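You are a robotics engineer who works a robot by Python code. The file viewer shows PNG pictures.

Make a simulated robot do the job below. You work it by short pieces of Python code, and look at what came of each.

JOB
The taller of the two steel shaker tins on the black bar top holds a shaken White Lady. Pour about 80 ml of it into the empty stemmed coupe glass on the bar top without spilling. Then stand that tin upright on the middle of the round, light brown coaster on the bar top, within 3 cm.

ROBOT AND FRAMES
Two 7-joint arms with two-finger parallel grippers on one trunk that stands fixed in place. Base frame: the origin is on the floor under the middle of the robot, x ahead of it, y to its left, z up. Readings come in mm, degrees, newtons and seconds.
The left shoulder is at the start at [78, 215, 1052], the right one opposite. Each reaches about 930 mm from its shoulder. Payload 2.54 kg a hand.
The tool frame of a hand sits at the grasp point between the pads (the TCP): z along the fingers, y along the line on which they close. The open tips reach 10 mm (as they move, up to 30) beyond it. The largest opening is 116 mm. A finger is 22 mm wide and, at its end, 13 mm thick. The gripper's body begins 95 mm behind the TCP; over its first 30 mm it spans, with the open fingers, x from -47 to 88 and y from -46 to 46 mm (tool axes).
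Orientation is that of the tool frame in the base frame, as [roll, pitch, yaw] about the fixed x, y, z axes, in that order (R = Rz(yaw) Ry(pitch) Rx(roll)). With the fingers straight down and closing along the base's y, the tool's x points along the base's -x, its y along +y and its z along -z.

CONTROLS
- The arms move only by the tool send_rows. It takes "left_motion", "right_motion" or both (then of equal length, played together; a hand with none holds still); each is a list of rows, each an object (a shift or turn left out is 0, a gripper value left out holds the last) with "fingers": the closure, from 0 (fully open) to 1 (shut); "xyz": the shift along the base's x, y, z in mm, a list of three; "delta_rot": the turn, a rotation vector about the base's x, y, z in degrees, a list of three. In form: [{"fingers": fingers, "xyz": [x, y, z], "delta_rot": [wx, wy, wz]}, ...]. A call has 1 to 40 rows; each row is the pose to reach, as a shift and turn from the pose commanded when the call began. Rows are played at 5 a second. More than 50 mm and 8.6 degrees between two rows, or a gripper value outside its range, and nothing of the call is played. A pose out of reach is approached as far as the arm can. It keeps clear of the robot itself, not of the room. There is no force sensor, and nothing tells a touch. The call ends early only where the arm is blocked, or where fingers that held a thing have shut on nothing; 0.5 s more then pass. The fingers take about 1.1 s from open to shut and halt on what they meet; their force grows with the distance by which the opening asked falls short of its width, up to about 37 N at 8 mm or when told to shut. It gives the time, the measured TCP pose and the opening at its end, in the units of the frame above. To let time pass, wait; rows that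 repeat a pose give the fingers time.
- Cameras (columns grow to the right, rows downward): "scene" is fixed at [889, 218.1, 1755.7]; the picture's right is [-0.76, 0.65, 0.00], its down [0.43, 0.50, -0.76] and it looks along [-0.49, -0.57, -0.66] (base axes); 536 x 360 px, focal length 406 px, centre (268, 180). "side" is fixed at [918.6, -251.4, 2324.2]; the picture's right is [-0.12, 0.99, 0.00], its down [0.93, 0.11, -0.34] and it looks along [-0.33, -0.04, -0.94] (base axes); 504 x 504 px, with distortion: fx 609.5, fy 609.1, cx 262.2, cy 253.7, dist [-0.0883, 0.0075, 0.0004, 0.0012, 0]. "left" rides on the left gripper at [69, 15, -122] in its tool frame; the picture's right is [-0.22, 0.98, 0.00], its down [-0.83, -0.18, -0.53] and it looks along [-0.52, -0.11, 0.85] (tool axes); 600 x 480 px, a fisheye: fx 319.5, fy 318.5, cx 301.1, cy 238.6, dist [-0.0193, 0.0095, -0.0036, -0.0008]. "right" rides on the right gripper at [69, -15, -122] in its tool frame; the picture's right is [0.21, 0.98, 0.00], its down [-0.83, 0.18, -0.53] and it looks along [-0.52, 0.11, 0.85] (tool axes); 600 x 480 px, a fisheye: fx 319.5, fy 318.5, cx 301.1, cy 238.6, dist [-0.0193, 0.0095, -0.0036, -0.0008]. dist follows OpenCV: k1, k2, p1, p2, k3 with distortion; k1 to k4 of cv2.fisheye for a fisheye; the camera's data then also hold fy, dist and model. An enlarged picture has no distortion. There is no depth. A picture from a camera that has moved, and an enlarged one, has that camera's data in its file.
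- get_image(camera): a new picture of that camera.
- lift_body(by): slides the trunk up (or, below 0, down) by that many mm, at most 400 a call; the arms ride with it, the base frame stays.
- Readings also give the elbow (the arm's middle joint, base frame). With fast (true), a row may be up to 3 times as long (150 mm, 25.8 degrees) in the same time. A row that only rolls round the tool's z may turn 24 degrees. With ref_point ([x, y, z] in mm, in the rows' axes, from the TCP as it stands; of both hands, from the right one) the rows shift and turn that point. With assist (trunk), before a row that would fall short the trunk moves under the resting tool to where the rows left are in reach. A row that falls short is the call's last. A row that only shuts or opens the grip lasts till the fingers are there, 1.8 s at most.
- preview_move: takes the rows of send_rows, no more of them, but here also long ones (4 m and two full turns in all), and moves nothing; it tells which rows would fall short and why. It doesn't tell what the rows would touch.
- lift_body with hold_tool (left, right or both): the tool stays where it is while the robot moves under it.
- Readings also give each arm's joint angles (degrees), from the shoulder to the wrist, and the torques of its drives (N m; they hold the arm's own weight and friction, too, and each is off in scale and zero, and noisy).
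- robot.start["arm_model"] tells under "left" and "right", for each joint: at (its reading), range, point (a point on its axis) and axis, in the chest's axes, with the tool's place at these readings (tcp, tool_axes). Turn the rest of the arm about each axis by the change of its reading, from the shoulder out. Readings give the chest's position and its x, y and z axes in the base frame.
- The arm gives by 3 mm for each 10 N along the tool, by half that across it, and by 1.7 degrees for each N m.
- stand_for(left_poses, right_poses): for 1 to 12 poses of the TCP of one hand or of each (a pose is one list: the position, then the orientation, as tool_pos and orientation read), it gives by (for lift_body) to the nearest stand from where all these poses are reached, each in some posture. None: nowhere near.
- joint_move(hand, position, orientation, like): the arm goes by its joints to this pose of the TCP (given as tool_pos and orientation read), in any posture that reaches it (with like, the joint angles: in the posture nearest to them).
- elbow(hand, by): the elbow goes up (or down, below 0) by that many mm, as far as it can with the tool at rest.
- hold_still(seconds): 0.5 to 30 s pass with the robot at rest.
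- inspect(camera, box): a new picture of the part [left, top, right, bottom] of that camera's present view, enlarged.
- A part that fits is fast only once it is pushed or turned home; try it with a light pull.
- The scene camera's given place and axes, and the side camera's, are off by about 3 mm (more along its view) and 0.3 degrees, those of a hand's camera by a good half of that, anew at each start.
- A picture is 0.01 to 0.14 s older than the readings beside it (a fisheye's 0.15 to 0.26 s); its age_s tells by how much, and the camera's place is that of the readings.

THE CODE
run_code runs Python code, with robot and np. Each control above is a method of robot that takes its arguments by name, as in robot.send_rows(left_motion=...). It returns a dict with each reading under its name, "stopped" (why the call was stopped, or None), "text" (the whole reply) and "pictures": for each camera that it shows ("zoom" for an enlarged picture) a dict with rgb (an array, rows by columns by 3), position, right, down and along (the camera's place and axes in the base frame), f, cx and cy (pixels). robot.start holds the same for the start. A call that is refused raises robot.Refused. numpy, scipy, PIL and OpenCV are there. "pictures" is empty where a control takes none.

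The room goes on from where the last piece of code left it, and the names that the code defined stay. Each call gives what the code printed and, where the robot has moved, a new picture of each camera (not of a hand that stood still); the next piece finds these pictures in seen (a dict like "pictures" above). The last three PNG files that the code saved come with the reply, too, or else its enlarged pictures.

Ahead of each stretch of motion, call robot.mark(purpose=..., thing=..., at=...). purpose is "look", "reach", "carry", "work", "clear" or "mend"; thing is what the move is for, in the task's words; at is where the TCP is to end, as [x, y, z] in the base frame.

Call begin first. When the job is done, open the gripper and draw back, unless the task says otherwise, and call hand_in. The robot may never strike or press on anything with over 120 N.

Request:
begin()

```text
The code runs in /workdir/runs/start0.
time_s: 0.0
left_tool_pos: [332.2, -19.3, 1306.1]
left_orientation: [-179.9, 0.1, -179.9]
left_gripper_width: 116.0
left_joint angles: [160.7, 8.7, -104.0, 66.4, -23.2, 115.2, -115.1]
left_joint torques: [7.73, 4.6, 3.47, -6.07, 0.08, 0.11, 0.01]
left_elbow: [197.2, 249.7, 1377.5]
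right_tool_pos: [387.1, -419.1, 1307.8]
right_orientation: [-179.9, 0.1, -180.0]
right_gripper_width: 116.1
right_joint angles: [161.3, -7.6, 116.3, 61.3, 22.3, 115.2, 127.7]
right_joint torques: [14.1, -4.66, -3.27, -4.25, -0.03, 0.2, 0.0]
right_elbow: [196.2, -187.4, 1381.3]
trunk travel left (down, up): [-289.0, 0.0]
chest position: [48.0, -0.3, 1052.1]
chest axes: [[1.0, 0.0, 0.0], [0.0, 1.0, 0.0], [0.0, 0.0, 1.0]]
at 0 s; pictures: scene, right, left, side
```

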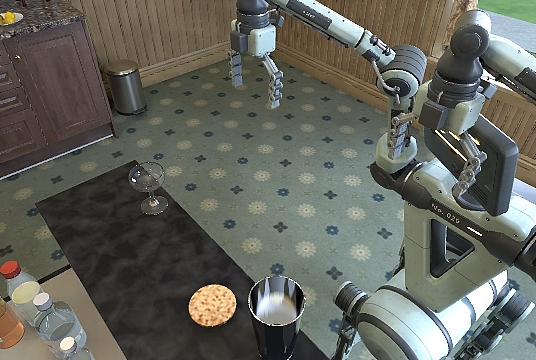

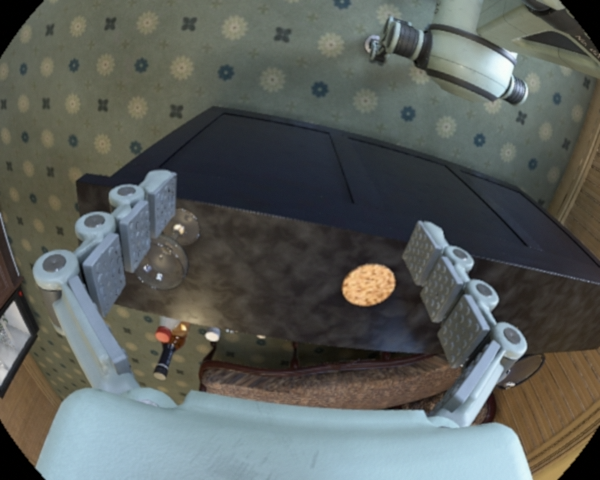

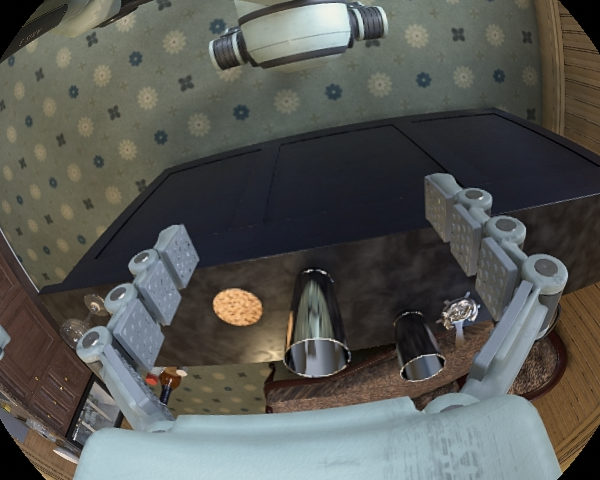

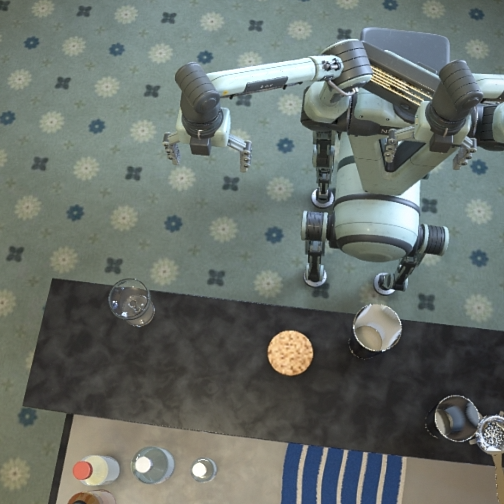

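```python
import cv2, json
from PIL import Image
S=robot.start
print(S.keys())
for k,p in S['pictures'].items():
    print(k,{a:b for a,b in p.items() if a!='rgb'})
print(json.dumps(S['arm_model']))
Z={}
def zoom(cam,box,name):
    r=robot.inspect(camera=cam,box=box)
    p=r['pictures']['zoom']
    Z[name]=p
    Image.fromarray(p['rgb']).save(name+'.png')
    print(name,p['rgb'].shape,{a:b for a,b in p.items() if a!='rgb'})
    return p
zoom('scene',[105,145,195,225],'sc_glass')
zoom('scene',[225,260,335,360],'sc_tin')
zoom('side',[95,265,175,345],'si_glass')
```

```text
dict_keys(['stopped', 'text', 'time_s', 'left_tool_pos', 'left_orientation', 'left_gripper_width', 'left_joint angles', 'left_joint torques', 'left_elbow', 'right_tool_pos', 'right_orientation', 'right_gripper_width', 'right_joint angles', 'right_joint torques', 'right_elbow', 'trunk travel left (down, up)', 'chest position', 'chest axes', 'pictures', 'arm_model'])
scene {'position': array([ 889. ,  218.1, 1755.7]), 'right': array([-0.7614,  0.6483,  0.    ]), 'down': array([ 0.4251,  0.4992, -0.755 ]), 'along': array([-0.4895, -0.5749, -0.6557]), 'f': 406.5, 'cx': 268.0, 'cy': 180.0, 'age_s': 0.139}
right {'position': array([ 320.2, -433.5, 1428. ]), 'right': array([-0.2138,  0.9769, -0.0011]), 'down': array([0.8255, 0.1812, 0.5346]), 'along': array([ 0.5224,  0.1135, -0.8451]), 'f': 319.5, 'cx': 301.1, 'cy': 238.6, 'fy': 318.5, 'dist': array([-0.0193,  0.0095, -0.0036, -0.0008]), 'model': 'fisheye', 'age_s': 0.245}
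left {'position': array([ 264.6,   -3.4, 1427.9]), 'right': array([ 2.142e-01,  9.768e-01, -3.000e-04]), 'down': array([ 0.8254, -0.1808,  0.5348]), 'along': array([ 0.5224, -0.1148, -0.845 ]), 'f': 319.5, 'cx': 301.1, 'cy': 238.6, 'fy': 318.5, 'dist': array([-0.0193,  0.0095, -0.0036, -0.0008]), 'model': 'fisheye', 'age_s': 0.24}
side {'position': array([ 918.6, -251.4, 2324.2]), 'right': array([-0.1207,  0.9927,  0.    ]), 'down': array([ 0.9349,  0.1137, -0.3363]), 'along': array([-0.3338, -0.0406, -0.9418]), 'f': 609.5, 'cx': 262.2, 'cy': 253.7, 'fy': 609.1, 'dist': array([-0.0883,  0.0075,  0.0004,  0.0012,  0.    ]), 'model': 'radial', 'age_s': 0.136}
{"left": {"at": [160.7, 8.69, -104.04, 66.38, -23.16, 115.16, -115.15], "range": [[-66.0, 170.0], [-23.0, 147.0], [-147.0, 147.0], [2.0, 144.0], [-164.0, 164.0], [-115.0, 115.0], [-172.0, 172.0]], "point": [[30.0, 150.6, 0.0], [30.0, 215.0, 0.0], [64.3, 230.9, 98.0], [149.9, 248.7, 327.7], [195.6, 170.1, 390.8], [284.6, -19.0, 489.5], [284.7, -19.1, 434.5]], "axis": [[0.0, -1.0, 0.0], [-0.9438, 0.0, 0.3306], [-0.3268, -0.151, -0.933], [0.9035, 0.2398, -0.3553], [-0.3851, 0.8181, -0.4271], [0.9047, 0.4261, 0.0005], [-0.0013, 0.0017, 1.0]], "slides": [false, false, false, false, false, false, false], "tcp": [284.9, -19.4, 254.5], "tool_axes": [[-1.0, -0.0012, -0.0013], [-0.0012, 1.0, -0.0017], [0.0013, -0.0017, -1.0]]}, "right": {"at": [161.32, -7.62, 116.28, 61.29, 22.26, 115.16, 127.72], "range": [[-66.0, 170.0], [-23.0, 147.0], [-147.0, 147.0], [2.0, 144.0], [-164.0, 164.0], [-115.0, 115.0], [-172.0, 172.0]], "point": [[30.0, -150.6, 0.0], [30.0, -215.0, 0.0], [63.3, -201.1, 98.6], [150.2, -186.4, 328.1], [211.7, -253.4, 391.1], [339.7, -418.9, 489.5], [339.7, -418.9, 434.5]], "axis": [[0.0, -1.0, 0.0], [0.9473, 0.0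, -0.3202], [0.3174, 0.1326, 0.939], [0.8306, 0.4388, -0.3427], [0.5537, -0.7157, 0.4256], [0.7909, 0.6119, 0.0001], [0.0003, -0.0003, -1.0]], "slides": [false, false, false, false, false, false, false], "tcp": [339.7, -418.9, 254.5], "tool_axes": [[-1.0, -0.0001, -0.0003], [-0.0001, 1.0, -0.0003], [0.0003, -0.0003, -1.0]]}}
sc_glass (360, 536, 3) {'position': array([ 889. ,  218.1, 1755.7]), 'right': array([-0.7614,  0.6483,  0.    ]), 'down': array([ 0.4251,  0.4992, -0.755 ]), 'along': array([-0.4895, -0.5749, -0.6557]), 'f': 1829.2, 'cx': 799.0, 'cy': 157.5, 'age_s': 0.139}
sc_tin (360, 536, 3) {'position': array([ 889. ,  218.1, 1755.7]), 'right': array([-0.7614,  0.6483,  0.    ]), 'down': array([ 0.4251,  0.4992, -0.755 ]), 'along': array([-0.4895, -0.5749, -0.6557]), 'f': 1463.4, 'cx': 224.8, 'cy': -288.0, 'age_s': 0.139}
si_glass (504, 504, 3) {'position': array([ 918.6, -251.4, 2324.2]), 'right': array([-0.1207,  0.9927,  0.    ]), 'down': array([ 0.9349,  0.1137, -0.3363]), 'along': array([-0.3338, -0.0406, -0.9418]), 'f': 3774.4, 'cx': 1045.4, 'cy': -68.7, 'age_s': 0.136}
at 0 s; pictures: sc_glass.png, sc_tin.png, si_glass.png
```

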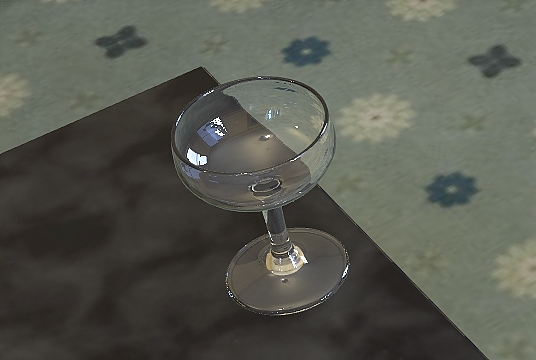

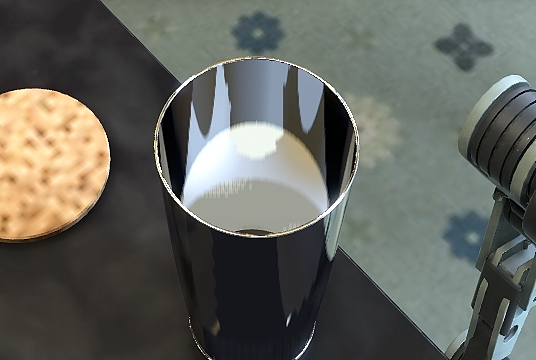

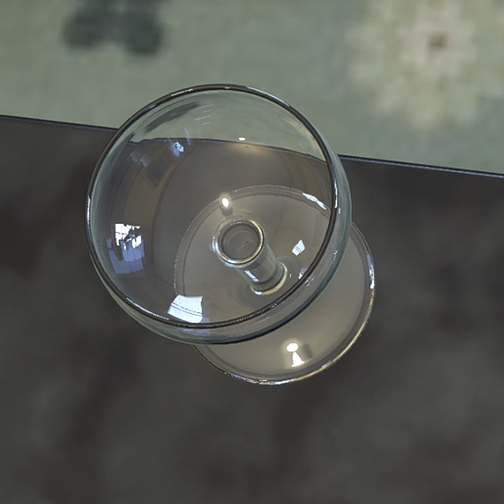

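```python
zoom('side',[335,290,415,370],'si_tin')
zoom('side',[250,313,330,393],'si_coaster')
zoom('left',[250,255,390,395],'l_tin')
```

```text
si_tin (504, 504, 3) {'position': array([ 918.6, -251.4, 2324.2]), 'right': array([-0.1207,  0.9927,  0.    ]), 'down': array([ 0.9349,  0.1137, -0.3363]), 'along': array([-0.3338, -0.0406, -0.9418]), 'f': 3790.5, 'cx': -453.5, 'cy': -225.7, 'age_s': 0.136}
si_coaster (504, 504, 3) {'position': array([ 918.6, -251.4, 2324.2]), 'right': array([-0.1207,  0.9927,  0.    ]), 'down': array([ 0.9349,  0.1137, -0.3363]), 'along': array([-0.3338, -0.0406, -0.9418]), 'f': 3806.7, 'cx': 77.4, 'cy': -371.2, 'age_s': 0.136}
l_tin (600, 600, 3) {'position': array([ 264.6,   -3.4, 1427.9]), 'right': array([ 2.142e-01,  9.768e-01, -3.000e-04]), 'down': array([ 0.8254, -0.1808,  0.5348]), 'along': array([ 0.5224, -0.1148, -0.845 ]), 'f': 1192.7, 'cx': 218.0, 'cy': -61.4, 'age_s': 0.24}
at 0 s; pictures: si_tin.png, si_coaster.png, l_tin.png
```

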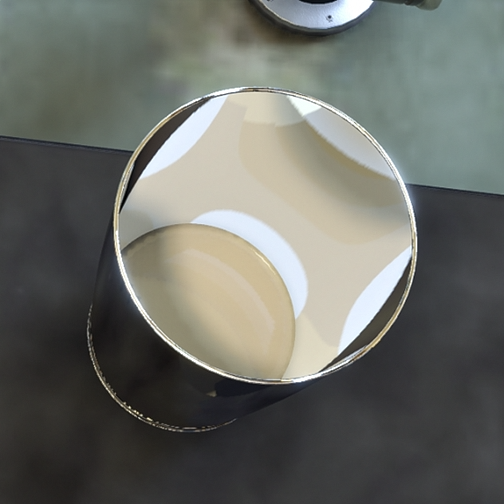

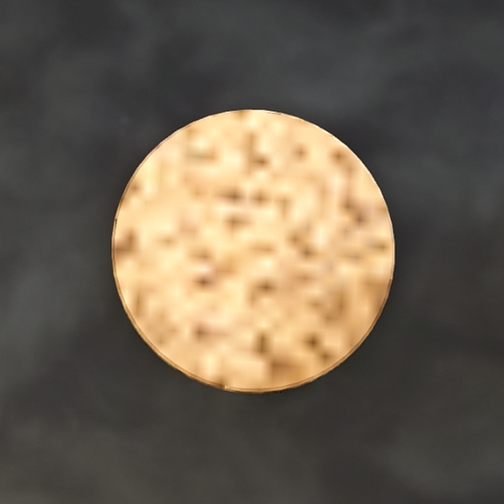

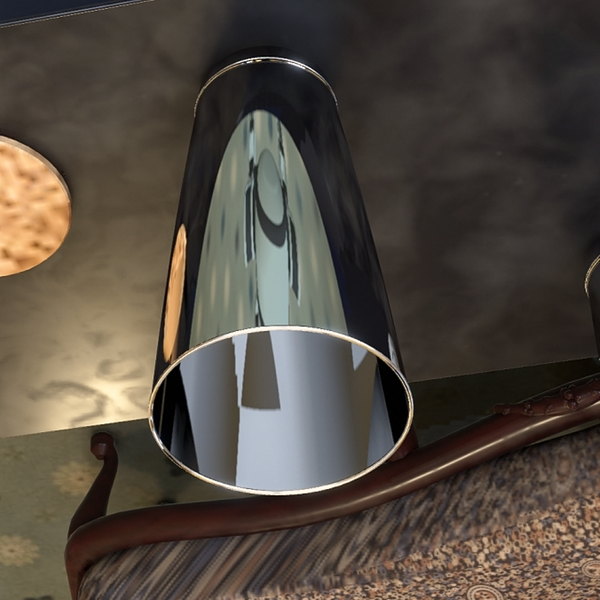

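```python
zoom('scene',[168,275,258,335],'sc_coaster')
zoom('right',[110,195,220,300],'r_glass')
zoom('side',[404,370,504,470],'si_small')
```

```text
sc_coaster (360, 536, 3) {'position': array([ 889. ,  218.1, 1755.7]), 'right': array([-0.7614,  0.6483,  0.    ]), 'down': array([ 0.4251,  0.4992, -0.755 ]), 'along': array([-0.4895, -0.5749, -0.6557]), 'f': 2420.9, 'cx': 595.6, 'cy': -564.4, 'age_s': 0.139}
r_glass (600, 600, 3) {'position': array([ 320.2, -433.5, 1428. ]), 'right': array([-0.2138,  0.9769, -0.0011]), 'down': array([0.8255, 0.1812, 0.5346]), 'along': array([ 0.5224,  0.1135, -0.8451]), 'f': 1371.8, 'cx': 956.5, 'cy': 254.4, 'age_s': 0.245}
si_small (504, 504, 3) {'position': array([ 918.6, -251.4, 2324.2]), 'right': array([-0.1207,  0.9927,  0.    ]), 'down': array([ 0.9349,  0.1137, -0.3363]), 'along': array([-0.3338, -0.0406, -0.9418]), 'f': 2930.5, 'cx': -686.6, 'cy': -563.0, 'age_s': 0.136}
at 0 s; pictures: sc_coaster.png, r_glass.png, si_small.png
```

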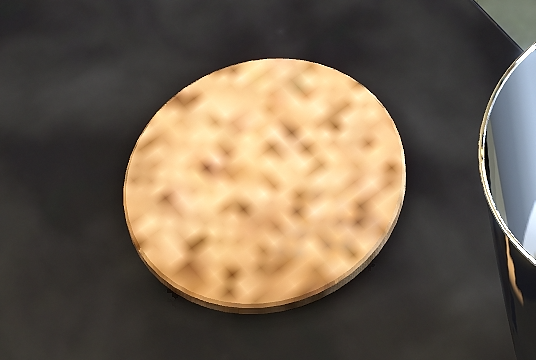

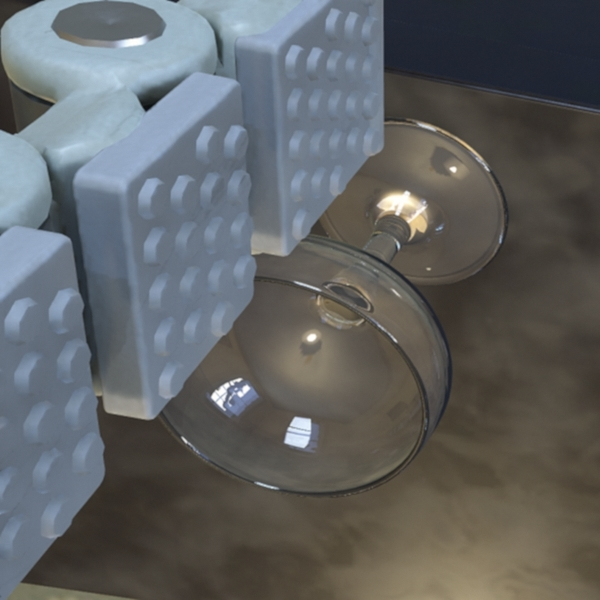

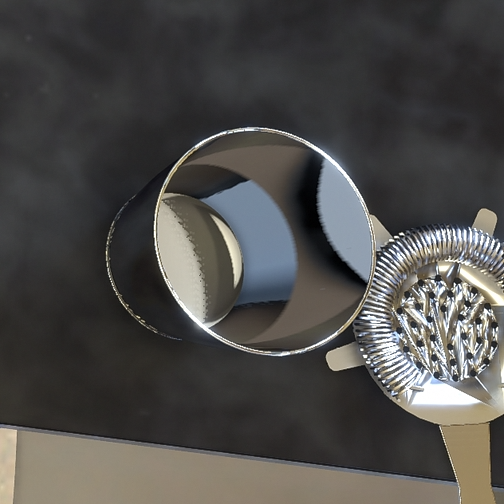

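```python
from scipy.optimize import least_squares
from scipy.spatial.transform import Rotation as Rot
def ray(p,u,v):
    if 'dist' in p and p.get('model')=='fisheye':
        K=np.array([[p['f'],0,p['cx']],[0,p['fy'],p['cy']],[0,0,1]])
        x,y=cv2.fisheye.undistortPoints(np.array([[[u,v]]],float),K,np.array(p['dist']))[0,0]
    elif 'dist' in p:
        K=np.array([[p['f'],0,p['cx']],[0,p['fy'],p['cy']],[0,0,1]])
        x,y=cv2.undistortPoints(np.array([[[u,v]]],float),K,np.array(p['dist']))[0,0]
    else:
        x,y=(u-p['cx'])/p['f'],(v-p['cy'])/p['f']
    d=x*p['right']+y*p['down']+p['along']
    return np.array(p['position']),d/np.linalg.norm(d)
def proj(p,X):
    X=np.atleast_2d(X)-p['position']
    c=np.c_[X@p['right'],X@p['down'],X@p['along']]
    if 'dist' in p:
        K=np.array([[p['f'],0,p['cx']],[0,p['fy'],p['cy']],[0,0,1]])
        if p.get('model')=='fisheye':
            return cv2.fisheye.projectPoints(c[None].astype(float),np.zeros(3),np.zeros(3),K,np.array(p['dist']))[0][0]
        return cv2.projectPoints(c,np.zeros(3),np.zeros(3),K,np.array(p['dist']))[0][:,0]
    return np.c_[p['f']*c[:,0]/c[:,2]+p['cx'],p['f']*c[:,1]/c[:,2]+p['cy']]
def onz(p,u,v,z):
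    o,d=ray(p,u,v); return o+d*(z-o[2])/d[2]
def tri(obs):
    A=np.zeros((3,3));b=np.zeros(3)
    rs=[ray(Z[n] if isinstance(n,str) else n,u,v) for n,u,v in obs]
    for o,d in rs:
        M=np.eye(3)-np.outer(d,d);A+=M;b+=M@o
    X=np.linalg.solve(A,b)
    return X,[round(float(np.linalg.norm(np.cross(X-o,d))),1) for o,d in rs]
def fitc(obs,x0,fixz=None):
    def f(q):
        z=q[2] if fixz is None else fixz
        return [np.linalg.norm(onz(Z[n],u,v,z)[:2]-q[:2])-q[3] for n,pts in obs.items() for u,v in pts]
    r=least_squares(f,x0)
    x=r.x.copy()
    if fixz is not None: x[2]=fixz
    return x.round(1),np.round(np.std(r.fun),2)
tin_rim={'si_tin':[(262,87),(114,230),(417,240),(275,384),(160,125),(370,130),(375,337),(160,341)],
 'sc_tin':[(256,57),(154,147),(359,148),(256,237),(185,83),(328,85),(185,211),(328,212)],
 'l_tin':[(149,411),(414,402),(280,326),(282,495),(200,346),(360,341),(200,476),(370,470)]}
print('tin rim',fitc(tin_rim,[550,-50,1100,45]))
coast={'si_coaster':[(253,110),(112,250),(395,250),(253,390),(152,151),(353,151),(153,348),(353,348)],
 'sc_coaster':[(275,58),(123,198),(406,170),(252,307),(180,92),(364,88),(160,276),(360,264)]}
print('coaster',fitc(coast,[550,-200,950,45]))
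gl_rim={'si_glass':[(220,84),(86,210),(339,200),(205,327),(125,121),(300,116),(120,293),(300,290)],
 'sc_glass':[(262,77),(171,137),(329,115),(235,174),(205,93),(305,86),(190,165),(300,156)],
 'r_glass':[(320,496),(428,415),(280,279),(200,456),(390,337),(400,470)]}
print('glass rim',fitc(gl_rim,[550,-500,1050,45]))
gl_foot={'si_glass':[(376,285),(275,385),(174,285),(275,185),(345,356),(205,357)],
 'sc_glass':[(226,281),(349,262),(277,315),(300,228),(330,296),(240,305)],
 'r_glass':[(509,215),(400,118),(430,285),(480,153),(485,268)]}
print('glass foot',fitc(gl_foot,[550,-500,1050,45]))
for nm,o in [('tin',tin_rim),('glass',gl_rim),('foot',gl_foot),('coast',coast)]:
    z=fitc(o,[550,-200,1000,45])[0][2]
    for k in o: print(nm,k,fitc({k:o[k]},[550,-200,z,45],fixz=z))
```

```text
tin rim (array([ 630.4,  -61.2, 1160.6,   47.1]), np.float64(0.93))
coaster (array([ 669.3, -219.9,  994.5,   49.5]), np.float64(0.59))
glass rim (array([ 614.7, -573.1, 1101.8,   41.8]), np.float64(2.2))
glass foot (array([ 614.5, -573.3,  988.1,   36. ]), np.float64(2.06))
tin si_tin (array([ 630.2,  -60.4, 1160.6,   47.3]), np.float64(0.84))
tin sc_tin (array([ 630.9,  -62.6, 1160.6,   47.2]), np.float64(0.23))
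tin l_tin (array([ 630.1,  -60.5, 1160.6,   46.9]), np.float64(0.4))
glass si_glass (array([ 615.6, -569.6, 1101.8,   42.2]), np.float64(0.56))
glass sc_glass (array([ 615.3, -574.7, 1101.8,   42.4]), np.float64(0.5))
glass r_glass (array([125016.7, 345069.2,   1101.8, 367336.1]), np.float64(22.39))
foot si_glass (array([ 615.5, -568.5,  995. ,   36.9]), np.float64(0.61))
foot sc_glass (array([ -9400.2, 207814.5,    995. , 208615.4]), np.float64(22.77))
foot r_glass (array([-56459.4, 388382.8,    995. , 393103.8]), np.float64(13.85))
coast si_coaster (array([ 668.6, -219.8,  994.5,   49.4]), np.float64(0.29))
coast sc_coaster (array([ 670.1, -220. ,  994.5,   49.6]), np.float64(0.25))
at 0 s; pictures: none, as the robot has not moved
```

```python
def circ(c,r,n=90,R=np.eye(3)):
    t=np.linspace(0,2*np.pi,n,endpoint=False)
    return np.array(c)+(np.c_[r*np.cos(t),r*np.sin(t),0*t])@R.T
def over(p,curves,sc=2):
    im=cv2.resize(p['rgb'],None,fx=sc,fy=sc,interpolation=cv2.INTER_CUBIC).copy()
    cols=[(255,0,0),(0,255,0),(0,255,255),(255,255,0),(255,0,255)]
    for i,c in enumerate(curves):
        for u,v in proj(p,c):
            if abs(u)<5000 and abs(v)<5000: cv2.circle(im,(int(round(u*sc)),int(round(v*sc))),1,cols[i%5],-1)
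    return im
def hcat(ims):
    h=max(i.shape[0] for i in ims)
    return np.hstack([np.pad(i,((0,h-i.shape[0]),(0,0),(0,0))) for i in ims])
print(fitc({'r_glass':gl_rim['r_glass']},[615,-572,1102,42],fixz=1101.8))
for k in gl_foot: print(k,fitc({k:gl_foot[k]},[615,-572,990,36],fixz=990))
tin_band={'si_tin':[(88,330),(100,380),(130,415),(180,432),(225,423)],'l_tin':[(196,105),(215,75),(262,58),(310,70),(337,102)],'sc_tin':[(190,322),(200,347),(315,325),(302,353)]}
print(fitc(tin_band,[630,-61,1000,33]))
for k in tin_band: print(k,fitc({k:tin_band[k]},[630,-61,1000,33],fixz=1000))
cs=[circ([630.4,-61,1160.6],47),circ([630.4,-61,1000],33),circ([630.4,-61,989],32)]
Image.fromarray(hcat([over(Z[k],cs) for k in ['si_tin','l_tin']])).save('o1.png')
cs=[circ([615,-572,1102],42.3),circ([615,-572,990],36.5)]
Image.fromarray(hcat([over(Z[k],cs) for k in ['sc_glass','r_glass']])).save('o2.png')
for nm,(u,v) in dict(c1=(52,279),c2=(23,406),e1=(503,331),e2=(503,463)).items(): print(nm,onz(S['pictures']['side'],u,v,989))
```

```text
(array([ 613. , -576.2, 1101.8,   41.6]), np.float64(0.21))
si_glass (array([ 614.4, -569.7,  990. ,   37. ]), np.float64(0.61))
sc_glass (array([ 615.8, -572.7,  990. ,   36.3]), np.float64(0.44))
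r_glass (array([ 612.6, -576. ,  990. ,   35.8]), np.float64(0.26))
(array([631.1, -61. , 997.4,  33.2]), np.float64(0.52))
si_tin (array([ 632.3,  -61.4, 1000. ,   32.4]), np.float64(0.12))
l_tin (array([ 629.3,  -60.5, 1000. ,   33.5]), np.float64(0.28))
sc_tin (array([ 630.9,  -62.1, 1000. ,   33.8]), np.float64(0.03))
c1 [ 566.01868132 -785.45896011  989.        ]
c2 [ 857.67222642 -783.51922052  989.        ]
e1 [563.68326466 252.43231045 989.        ]
e2 [850.9365979 253.2476012 989.       ]
at 0 s; pictures: none, as the robot has not moved
```

View /workdir/runs/start0/o1.png

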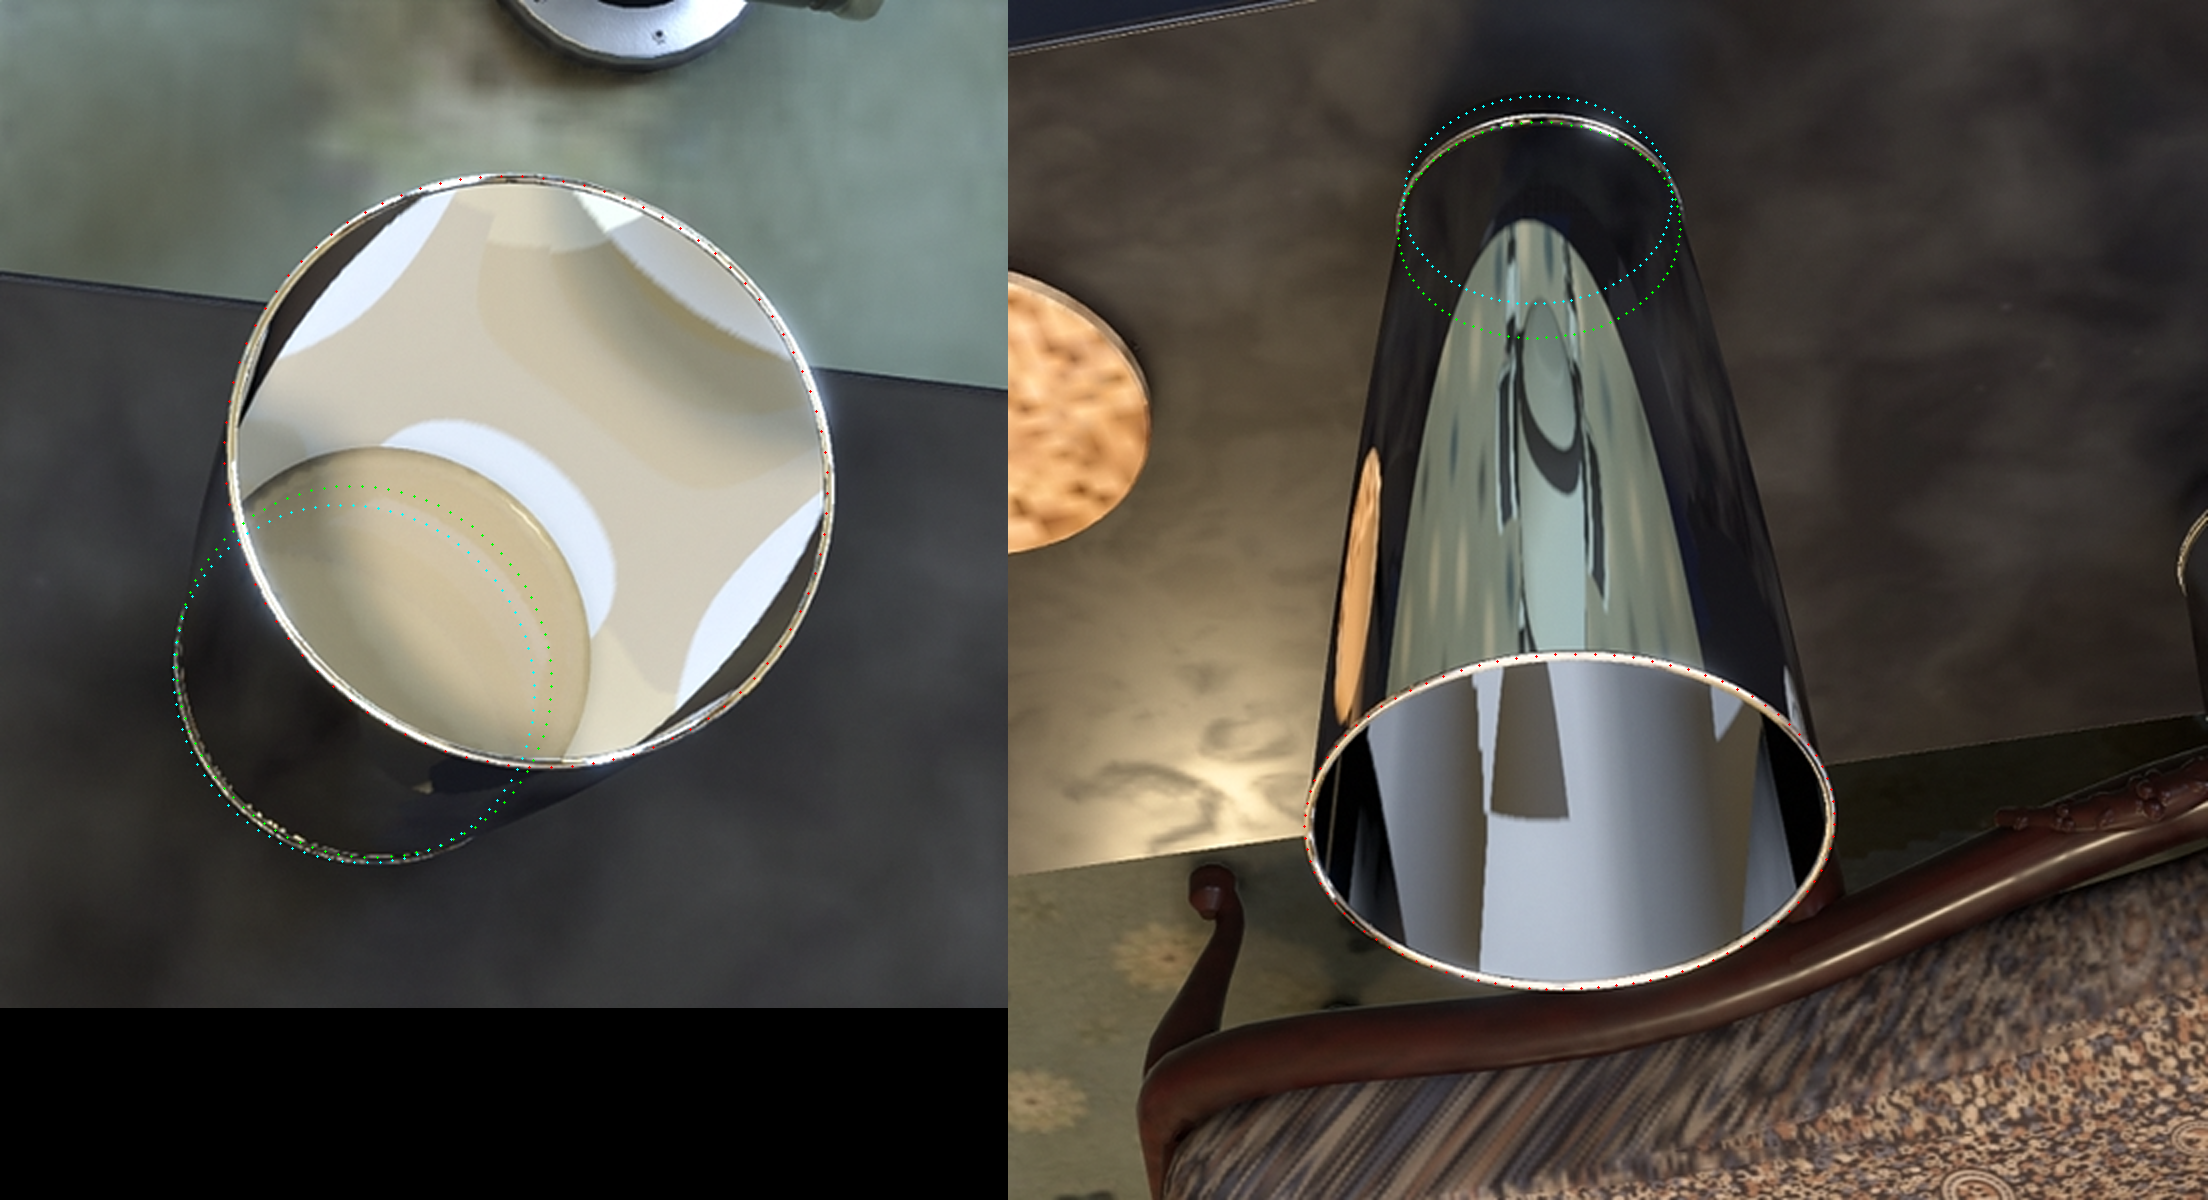

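View /workdir/runs/start0/o2.png

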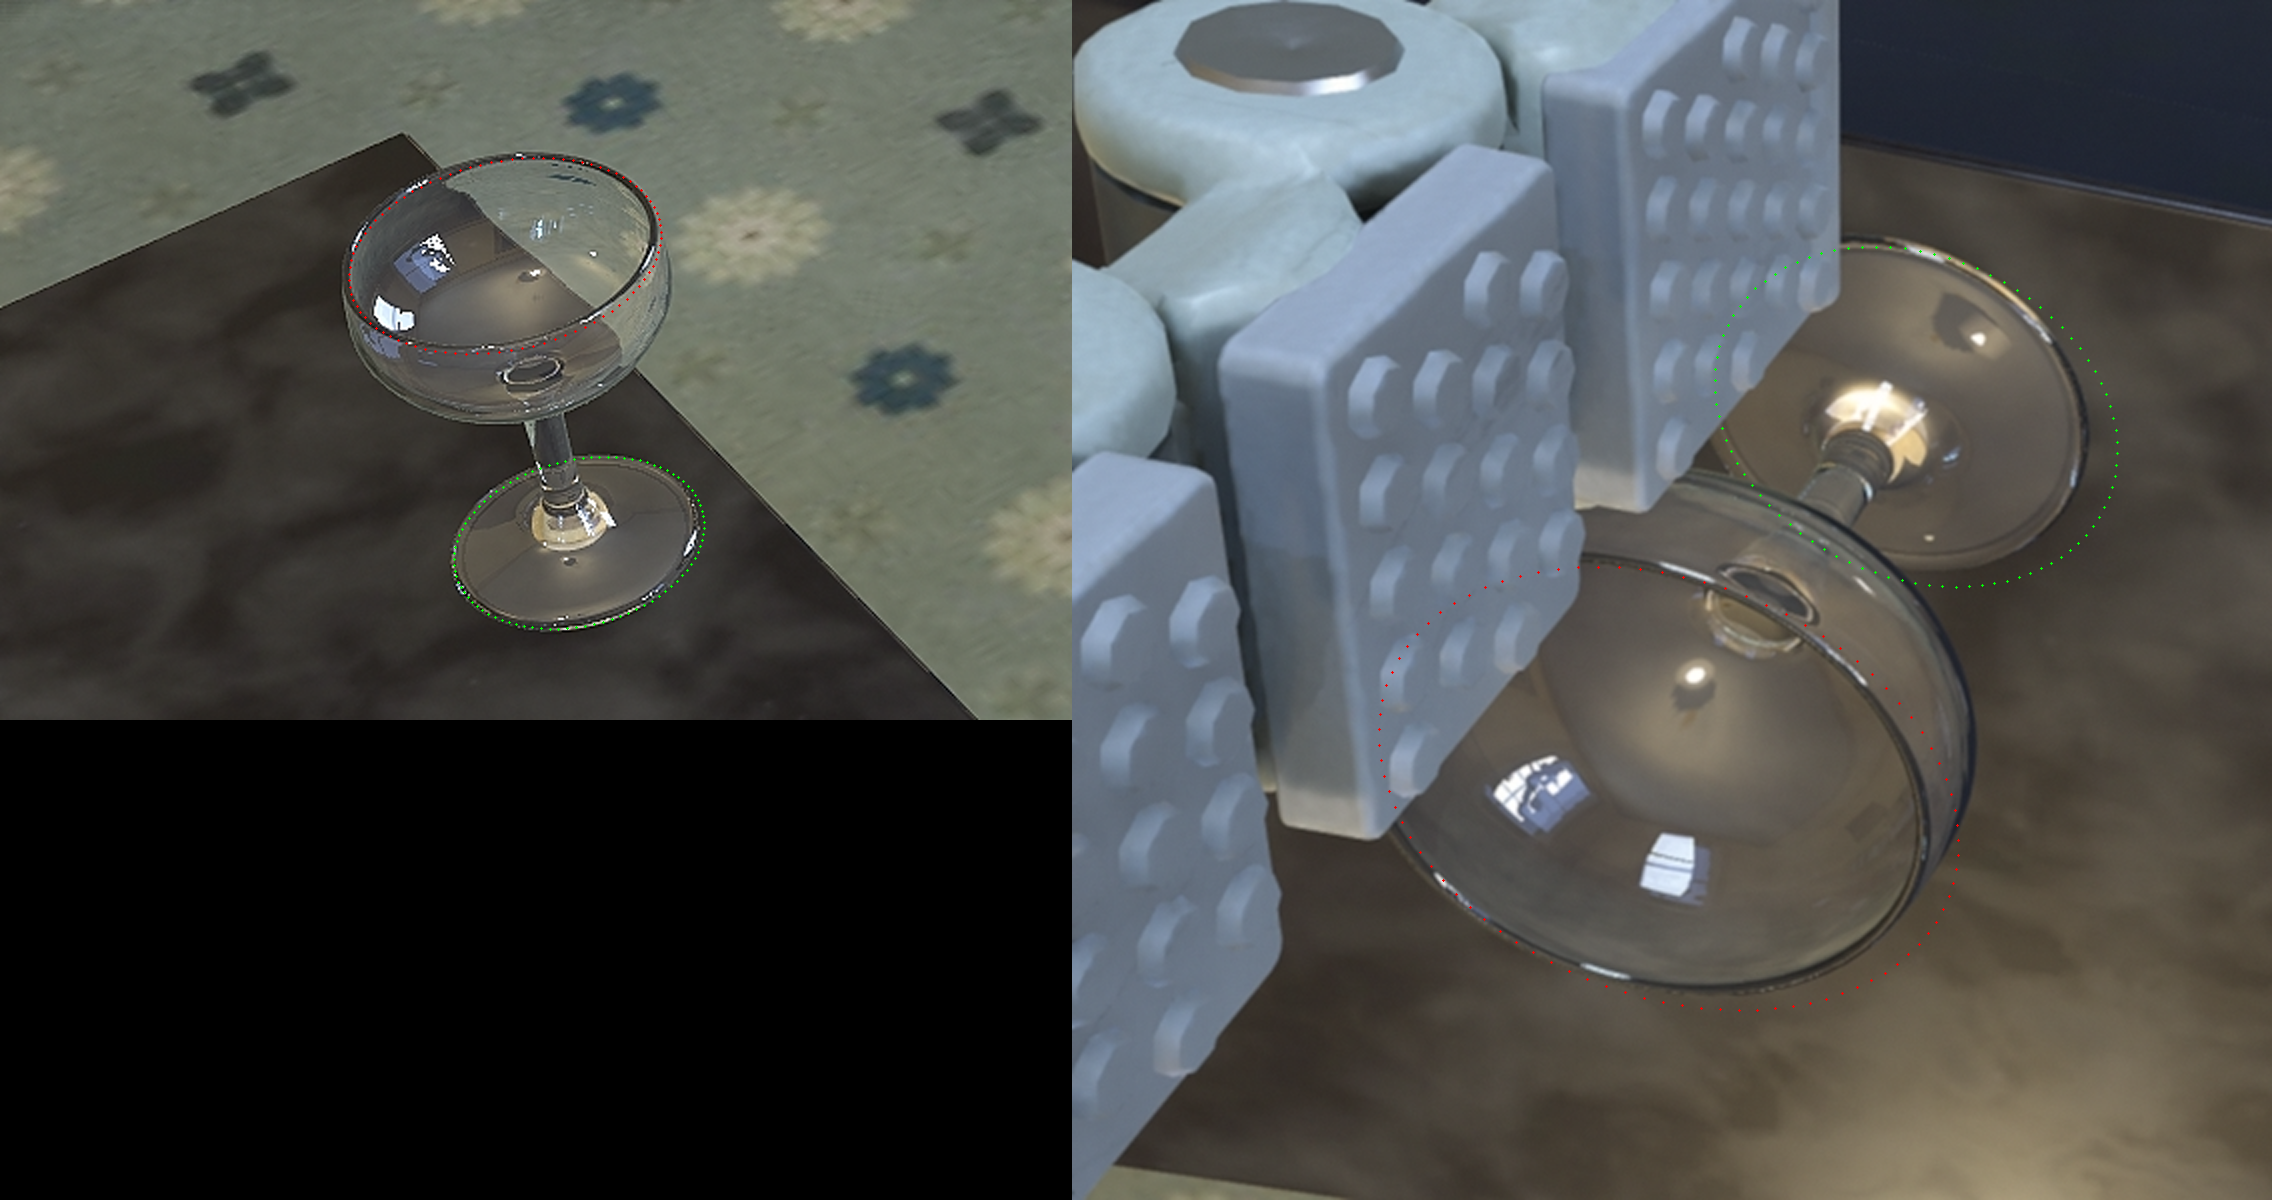

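```python
liq=[(123,249),(150,230),(190,223),(230,234),(260,256),(284,287),(295,325),(291,358),(282,378)]
# axis as seen by side cam: rim centre and foot band
def refine_edge(p,c,r,search=6,mode='bright'):
    g=cv2.GaussianBlur(p['rgb'].astype(np.float32).mean(2),(0,0),0.8)
    return g
for z in range(1010,1050,5):
    print(z,fitc({'si_tin':liq},[630,-61,z,35],fixz=z))
rim2={'si_tin':[(262,88),(116,232),(415,240),(278,382),(160,123.5),(370,131),(375,338),(165,340)]}
print(fitc(rim2,[630,-61,1160.6,47],fixz=1160.6))
print(fitc({'si_tin':tin_band['si_tin']},[630,-61,997.4,33],fixz=997.4))
zoom('scene',[205,10,315,120],'sc_rhand')
p=zoom('scene',[115,157,180,217],'sc_glass6')
Image.fromarray(cv2.resize(p['rgb'],None,fx=3,fy=3,interpolation=cv2.INTER_CUBIC)).save('sc_glass6.png')
Image.fromarray(cv2.resize(Z['si_tin']['rgb'],None,fx=3,fy=3,interpolation=cv2.INTER_CUBIC)).save('o1.png')
```

```text
1010 (array([ 628.5,  -59.1, 1010. ,   35.7]), np.float64(0.35))
1015 (array([ 629.6,  -59.8, 1015. ,   35.6]), np.float64(0.35))
1020 (array([ 630.7,  -60.5, 1020. ,   35.4]), np.float64(0.34))
1025 (array([ 631.8,  -61.3, 1025. ,   35.3]), np.float64(0.34))
1030 (array([ 632.9,  -62. , 1030. ,   35.2]), np.float64(0.34))
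1035 (array([ 634. ,  -62.7, 1035. ,   35. ]), np.float64(0.34))
1040 (array([ 635.1,  -63.5, 1040. ,   34.9]), np.float64(0.34))
1045 (array([ 636.2,  -64.2, 1045. ,   34.8]), np.float64(0.34))
(array([ 629.9,  -60.3, 1160.6,   46.9]), np.float64(0.52))
(array([631.8, -61. , 997.4,  32.5]), np.float64(0.12))
sc_rhand (360, 536, 3) {'position': array([ 889. ,  218.1, 1755.7]), 'right': array([-0.7614,  0.6483,  0.    ]), 'down': array([ 0.4251,  0.4992, -0.755 ]), 'along': array([-0.4895, -0.5749, -0.6557]), 'f': 1330.4, 'cx': 294.2, 'cy': 556.4, 'age_s': 0.139}
sc_glass6 (360, 536, 3) {'position': array([ 889. ,  218.1, 1755.7]), 'right': array([-0.7614,  0.6483,  0.    ]), 'down': array([ 0.4251,  0.4992, -0.755 ]), 'along': array([-0.4895, -0.5749, -0.6557]), 'f': 2439.0, 'cx': 991.0, 'cy': 138.0, 'age_s': 0.139}
at 0 s; pictures: sc_rhand.png, sc_glass6.png, o1.png
```

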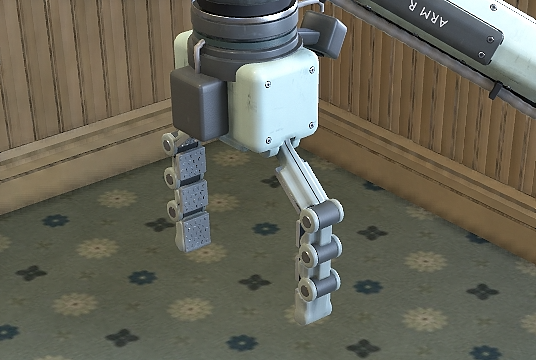

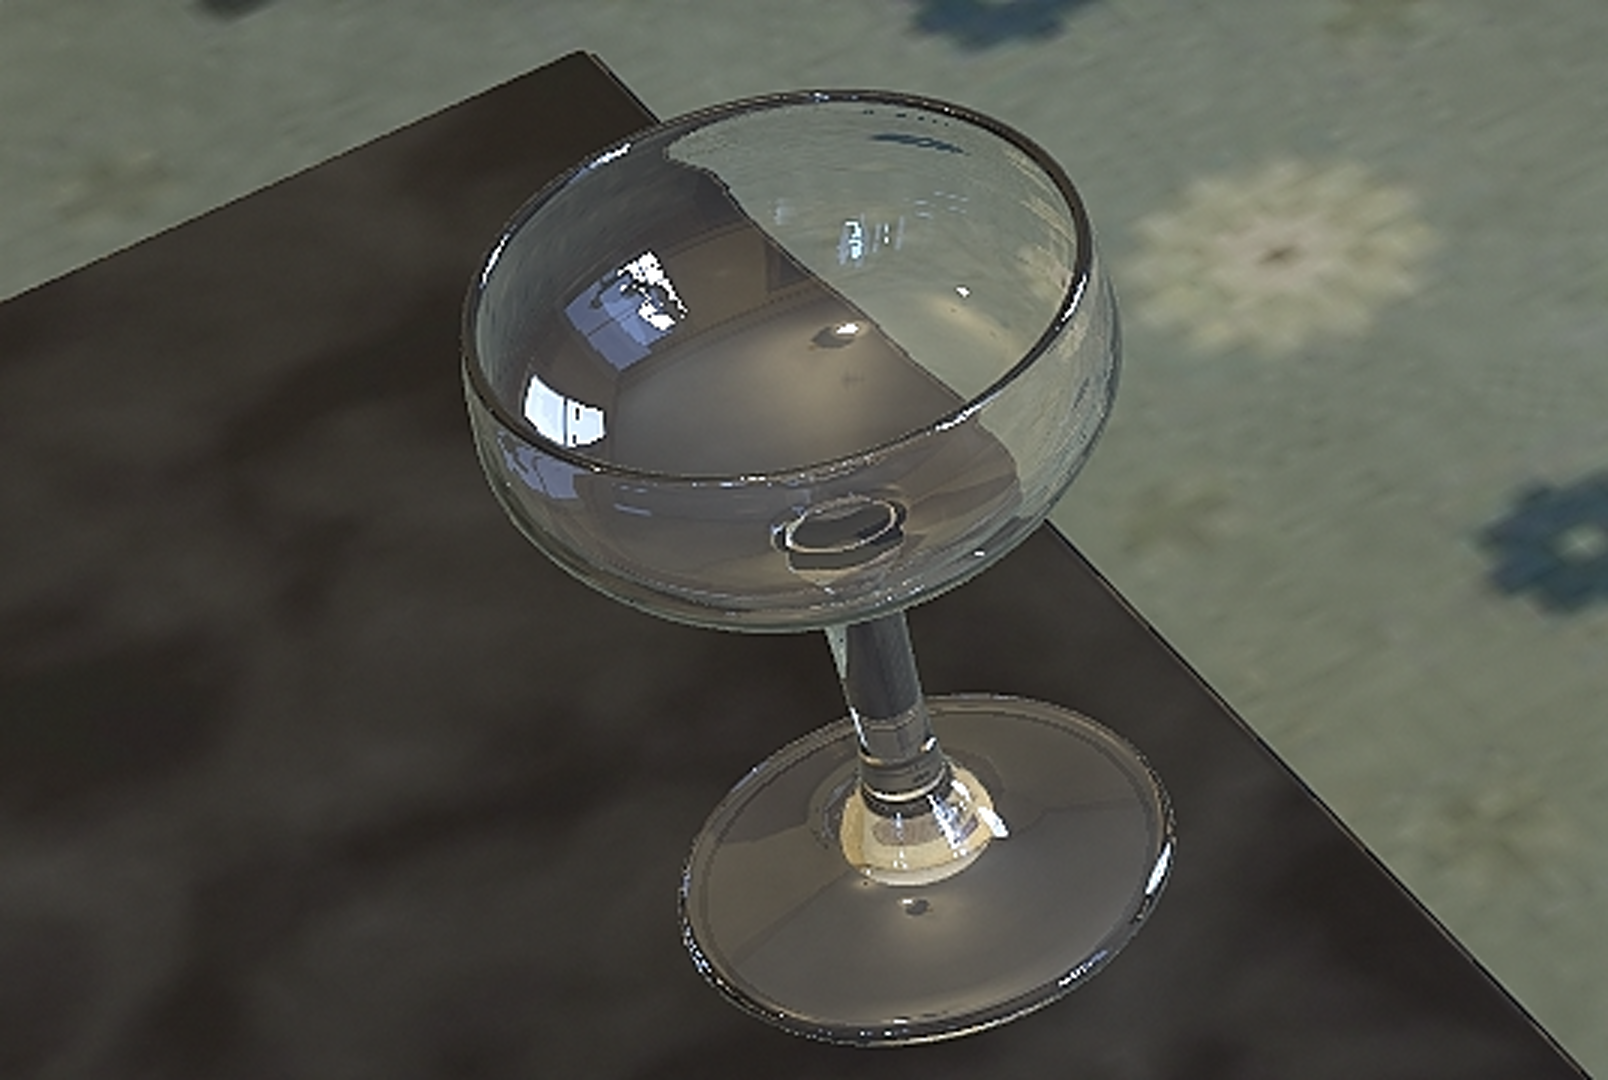

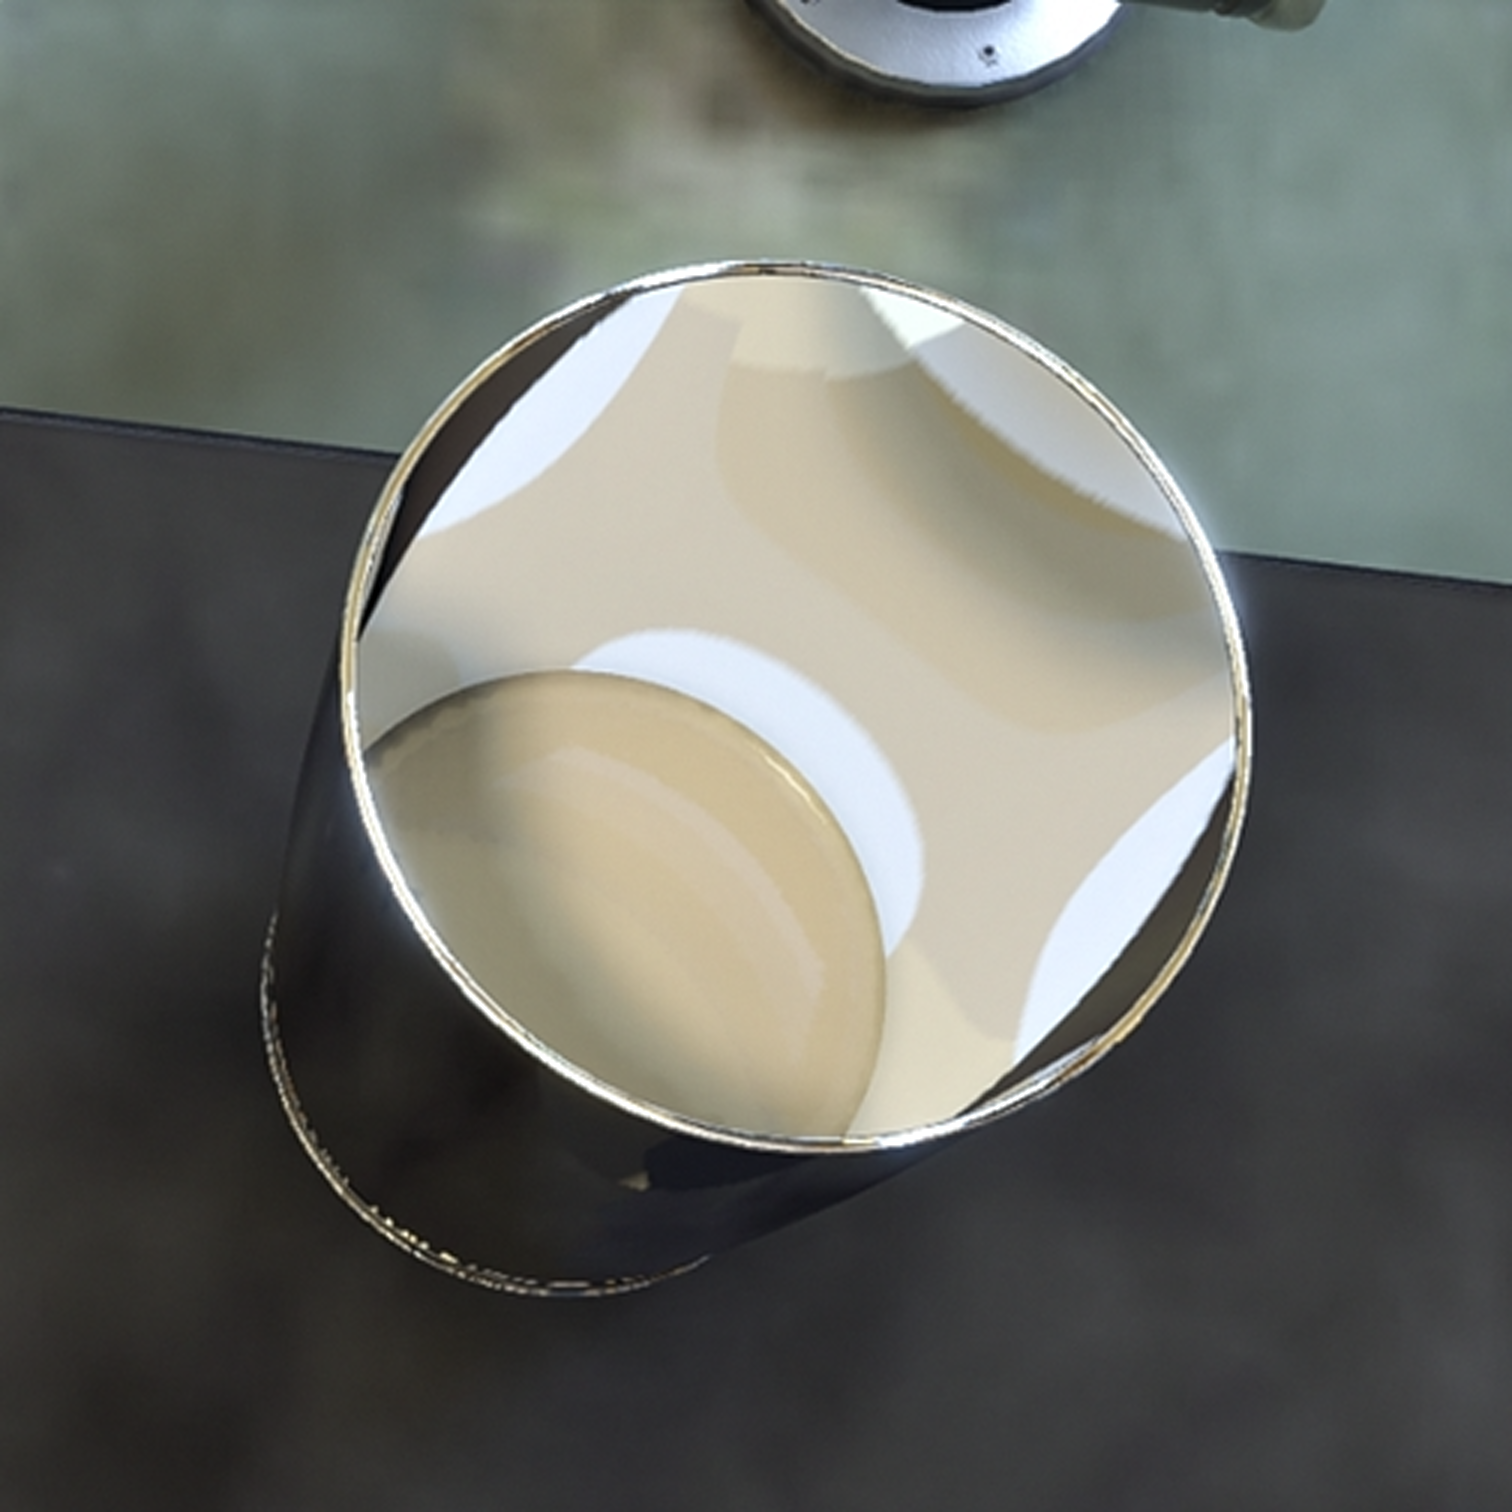

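```python
from scipy.ndimage import map_coordinates, gaussian_filter
def unwrap(p,c,r0,dr=5,nr=101,nt=360,R=np.eye(3)):
    rs=np.linspace(r0-dr,r0+dr,nr)
    out=np.zeros((nr,nt,3))
    for i,r in enumerate(rs):
        uv=proj(p,circ(c,r,nt,R))-0.5
        for k in range(3): out[i,:,k]=map_coordinates(p['rgb'][:,:,k].astype(float),[uv[:,1],uv[:,0]],order=1)
    return out.astype(np.uint8)
def strip(p,c,r0,dr=5,gain=1,R=np.eye(3)):
    u=np.clip(unwrap(p,c,r0,dr,201,1080,R).astype(float)*gain,0,255).astype(np.uint8)
    u[100,::6]=(255,0,0)
    for k in range(0,201,20): u[k,::30]=(0,255,0)
    u[-2:]=255
    return u
s3=lambda L:[(a/3,b/3) for a,b in L]
print(fitc({'si_tin':s3([(780,267),(347,690),(1244,720),(860,1146),(420,930),(1135,1020),(600,1087),(1000,332),(440,405)])},[630,-61,1160.6,47],fixz=1160.6))
p=Z['si_tin']
Image.fromarray(np.vstack([strip(p,[629.8,-60.3,1160.6],46.5),strip(p,[629.8,-60.3,1022],34),strip(p,[629.8,-60.3,990],32.5,gain=3),
  strip(Z['l_tin'],[630.1,-60.5,1160.6],46.5),strip(Z['l_tin'],[630.1,-60.5,998],33,gain=3),strip(Z['l_tin'],[630.1,-60.5,989],32,gain=4)])).save('o1.png')
rimg=s3([(840,96),(468,340),(1086,250),(680,481),(610,155),(960,414),(1020,147),(520,437)])
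gc=fitc({'sc_glass6':rimg},[615,-574,1102,42],fixz=1102);print(gc)
footg=s3([(990,694),(680,910),(1176,840),(870,1045),(1090,978),(750,768),(740,1010),(1130,745)])
for z in (986,988,990,992): print(fitc({'sc_glass6':footg},[615,-574,z,36],fixz=z))
for z in (1050,1055,1060,1065): print(z,onz(Z['sc_glass6'],840/3,523/3,z).round(1),onz(Z['si_glass'],240,241,z).round(1))
# silhouette rays -> lines in (r,z)
import matplotlib; matplotlib.use('Agg')
```

```text
(array([ 630.4,  -60.5, 1160.6,   46.7]), np.float64(0.31))
(array([ 615.8, -574. , 1102. ,   41.8]), np.float64(0.4))
(array([ 614.5, -577. ,  986. ,   37. ]), np.float64(0.56))
(array([ 615.2, -574.9,  988. ,   36.9]), np.float64(0.56))
(array([ 616. , -572.9,  990. ,   36.8]), np.float64(0.55))
(array([ 616.7, -570.8,  992. ,   36.7]), np.float64(0.55))
1050 [ 612.6 -582.3 1050. ] [ 614.5 -570.9 1050. ]
1055 [ 614.6 -576.6 1055. ] [ 615.7 -569.7 1055. ]
1060 [ 616.5 -571.  1060. ] [ 616.9 -568.4 1060. ]
1065 [ 618.5 -565.3 1065. ] [ 618.1 -567.2 1065. ]
Traceback (most recent call last):
  File "code7", line 26, in <module>
    import matplotlib; matplotlib.use('Agg')
    ^^^^^^^^^^^^^^^^^
ModuleNotFoundError: No module named 'matplotlib'
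at 0 s; pictures: o1.png
```

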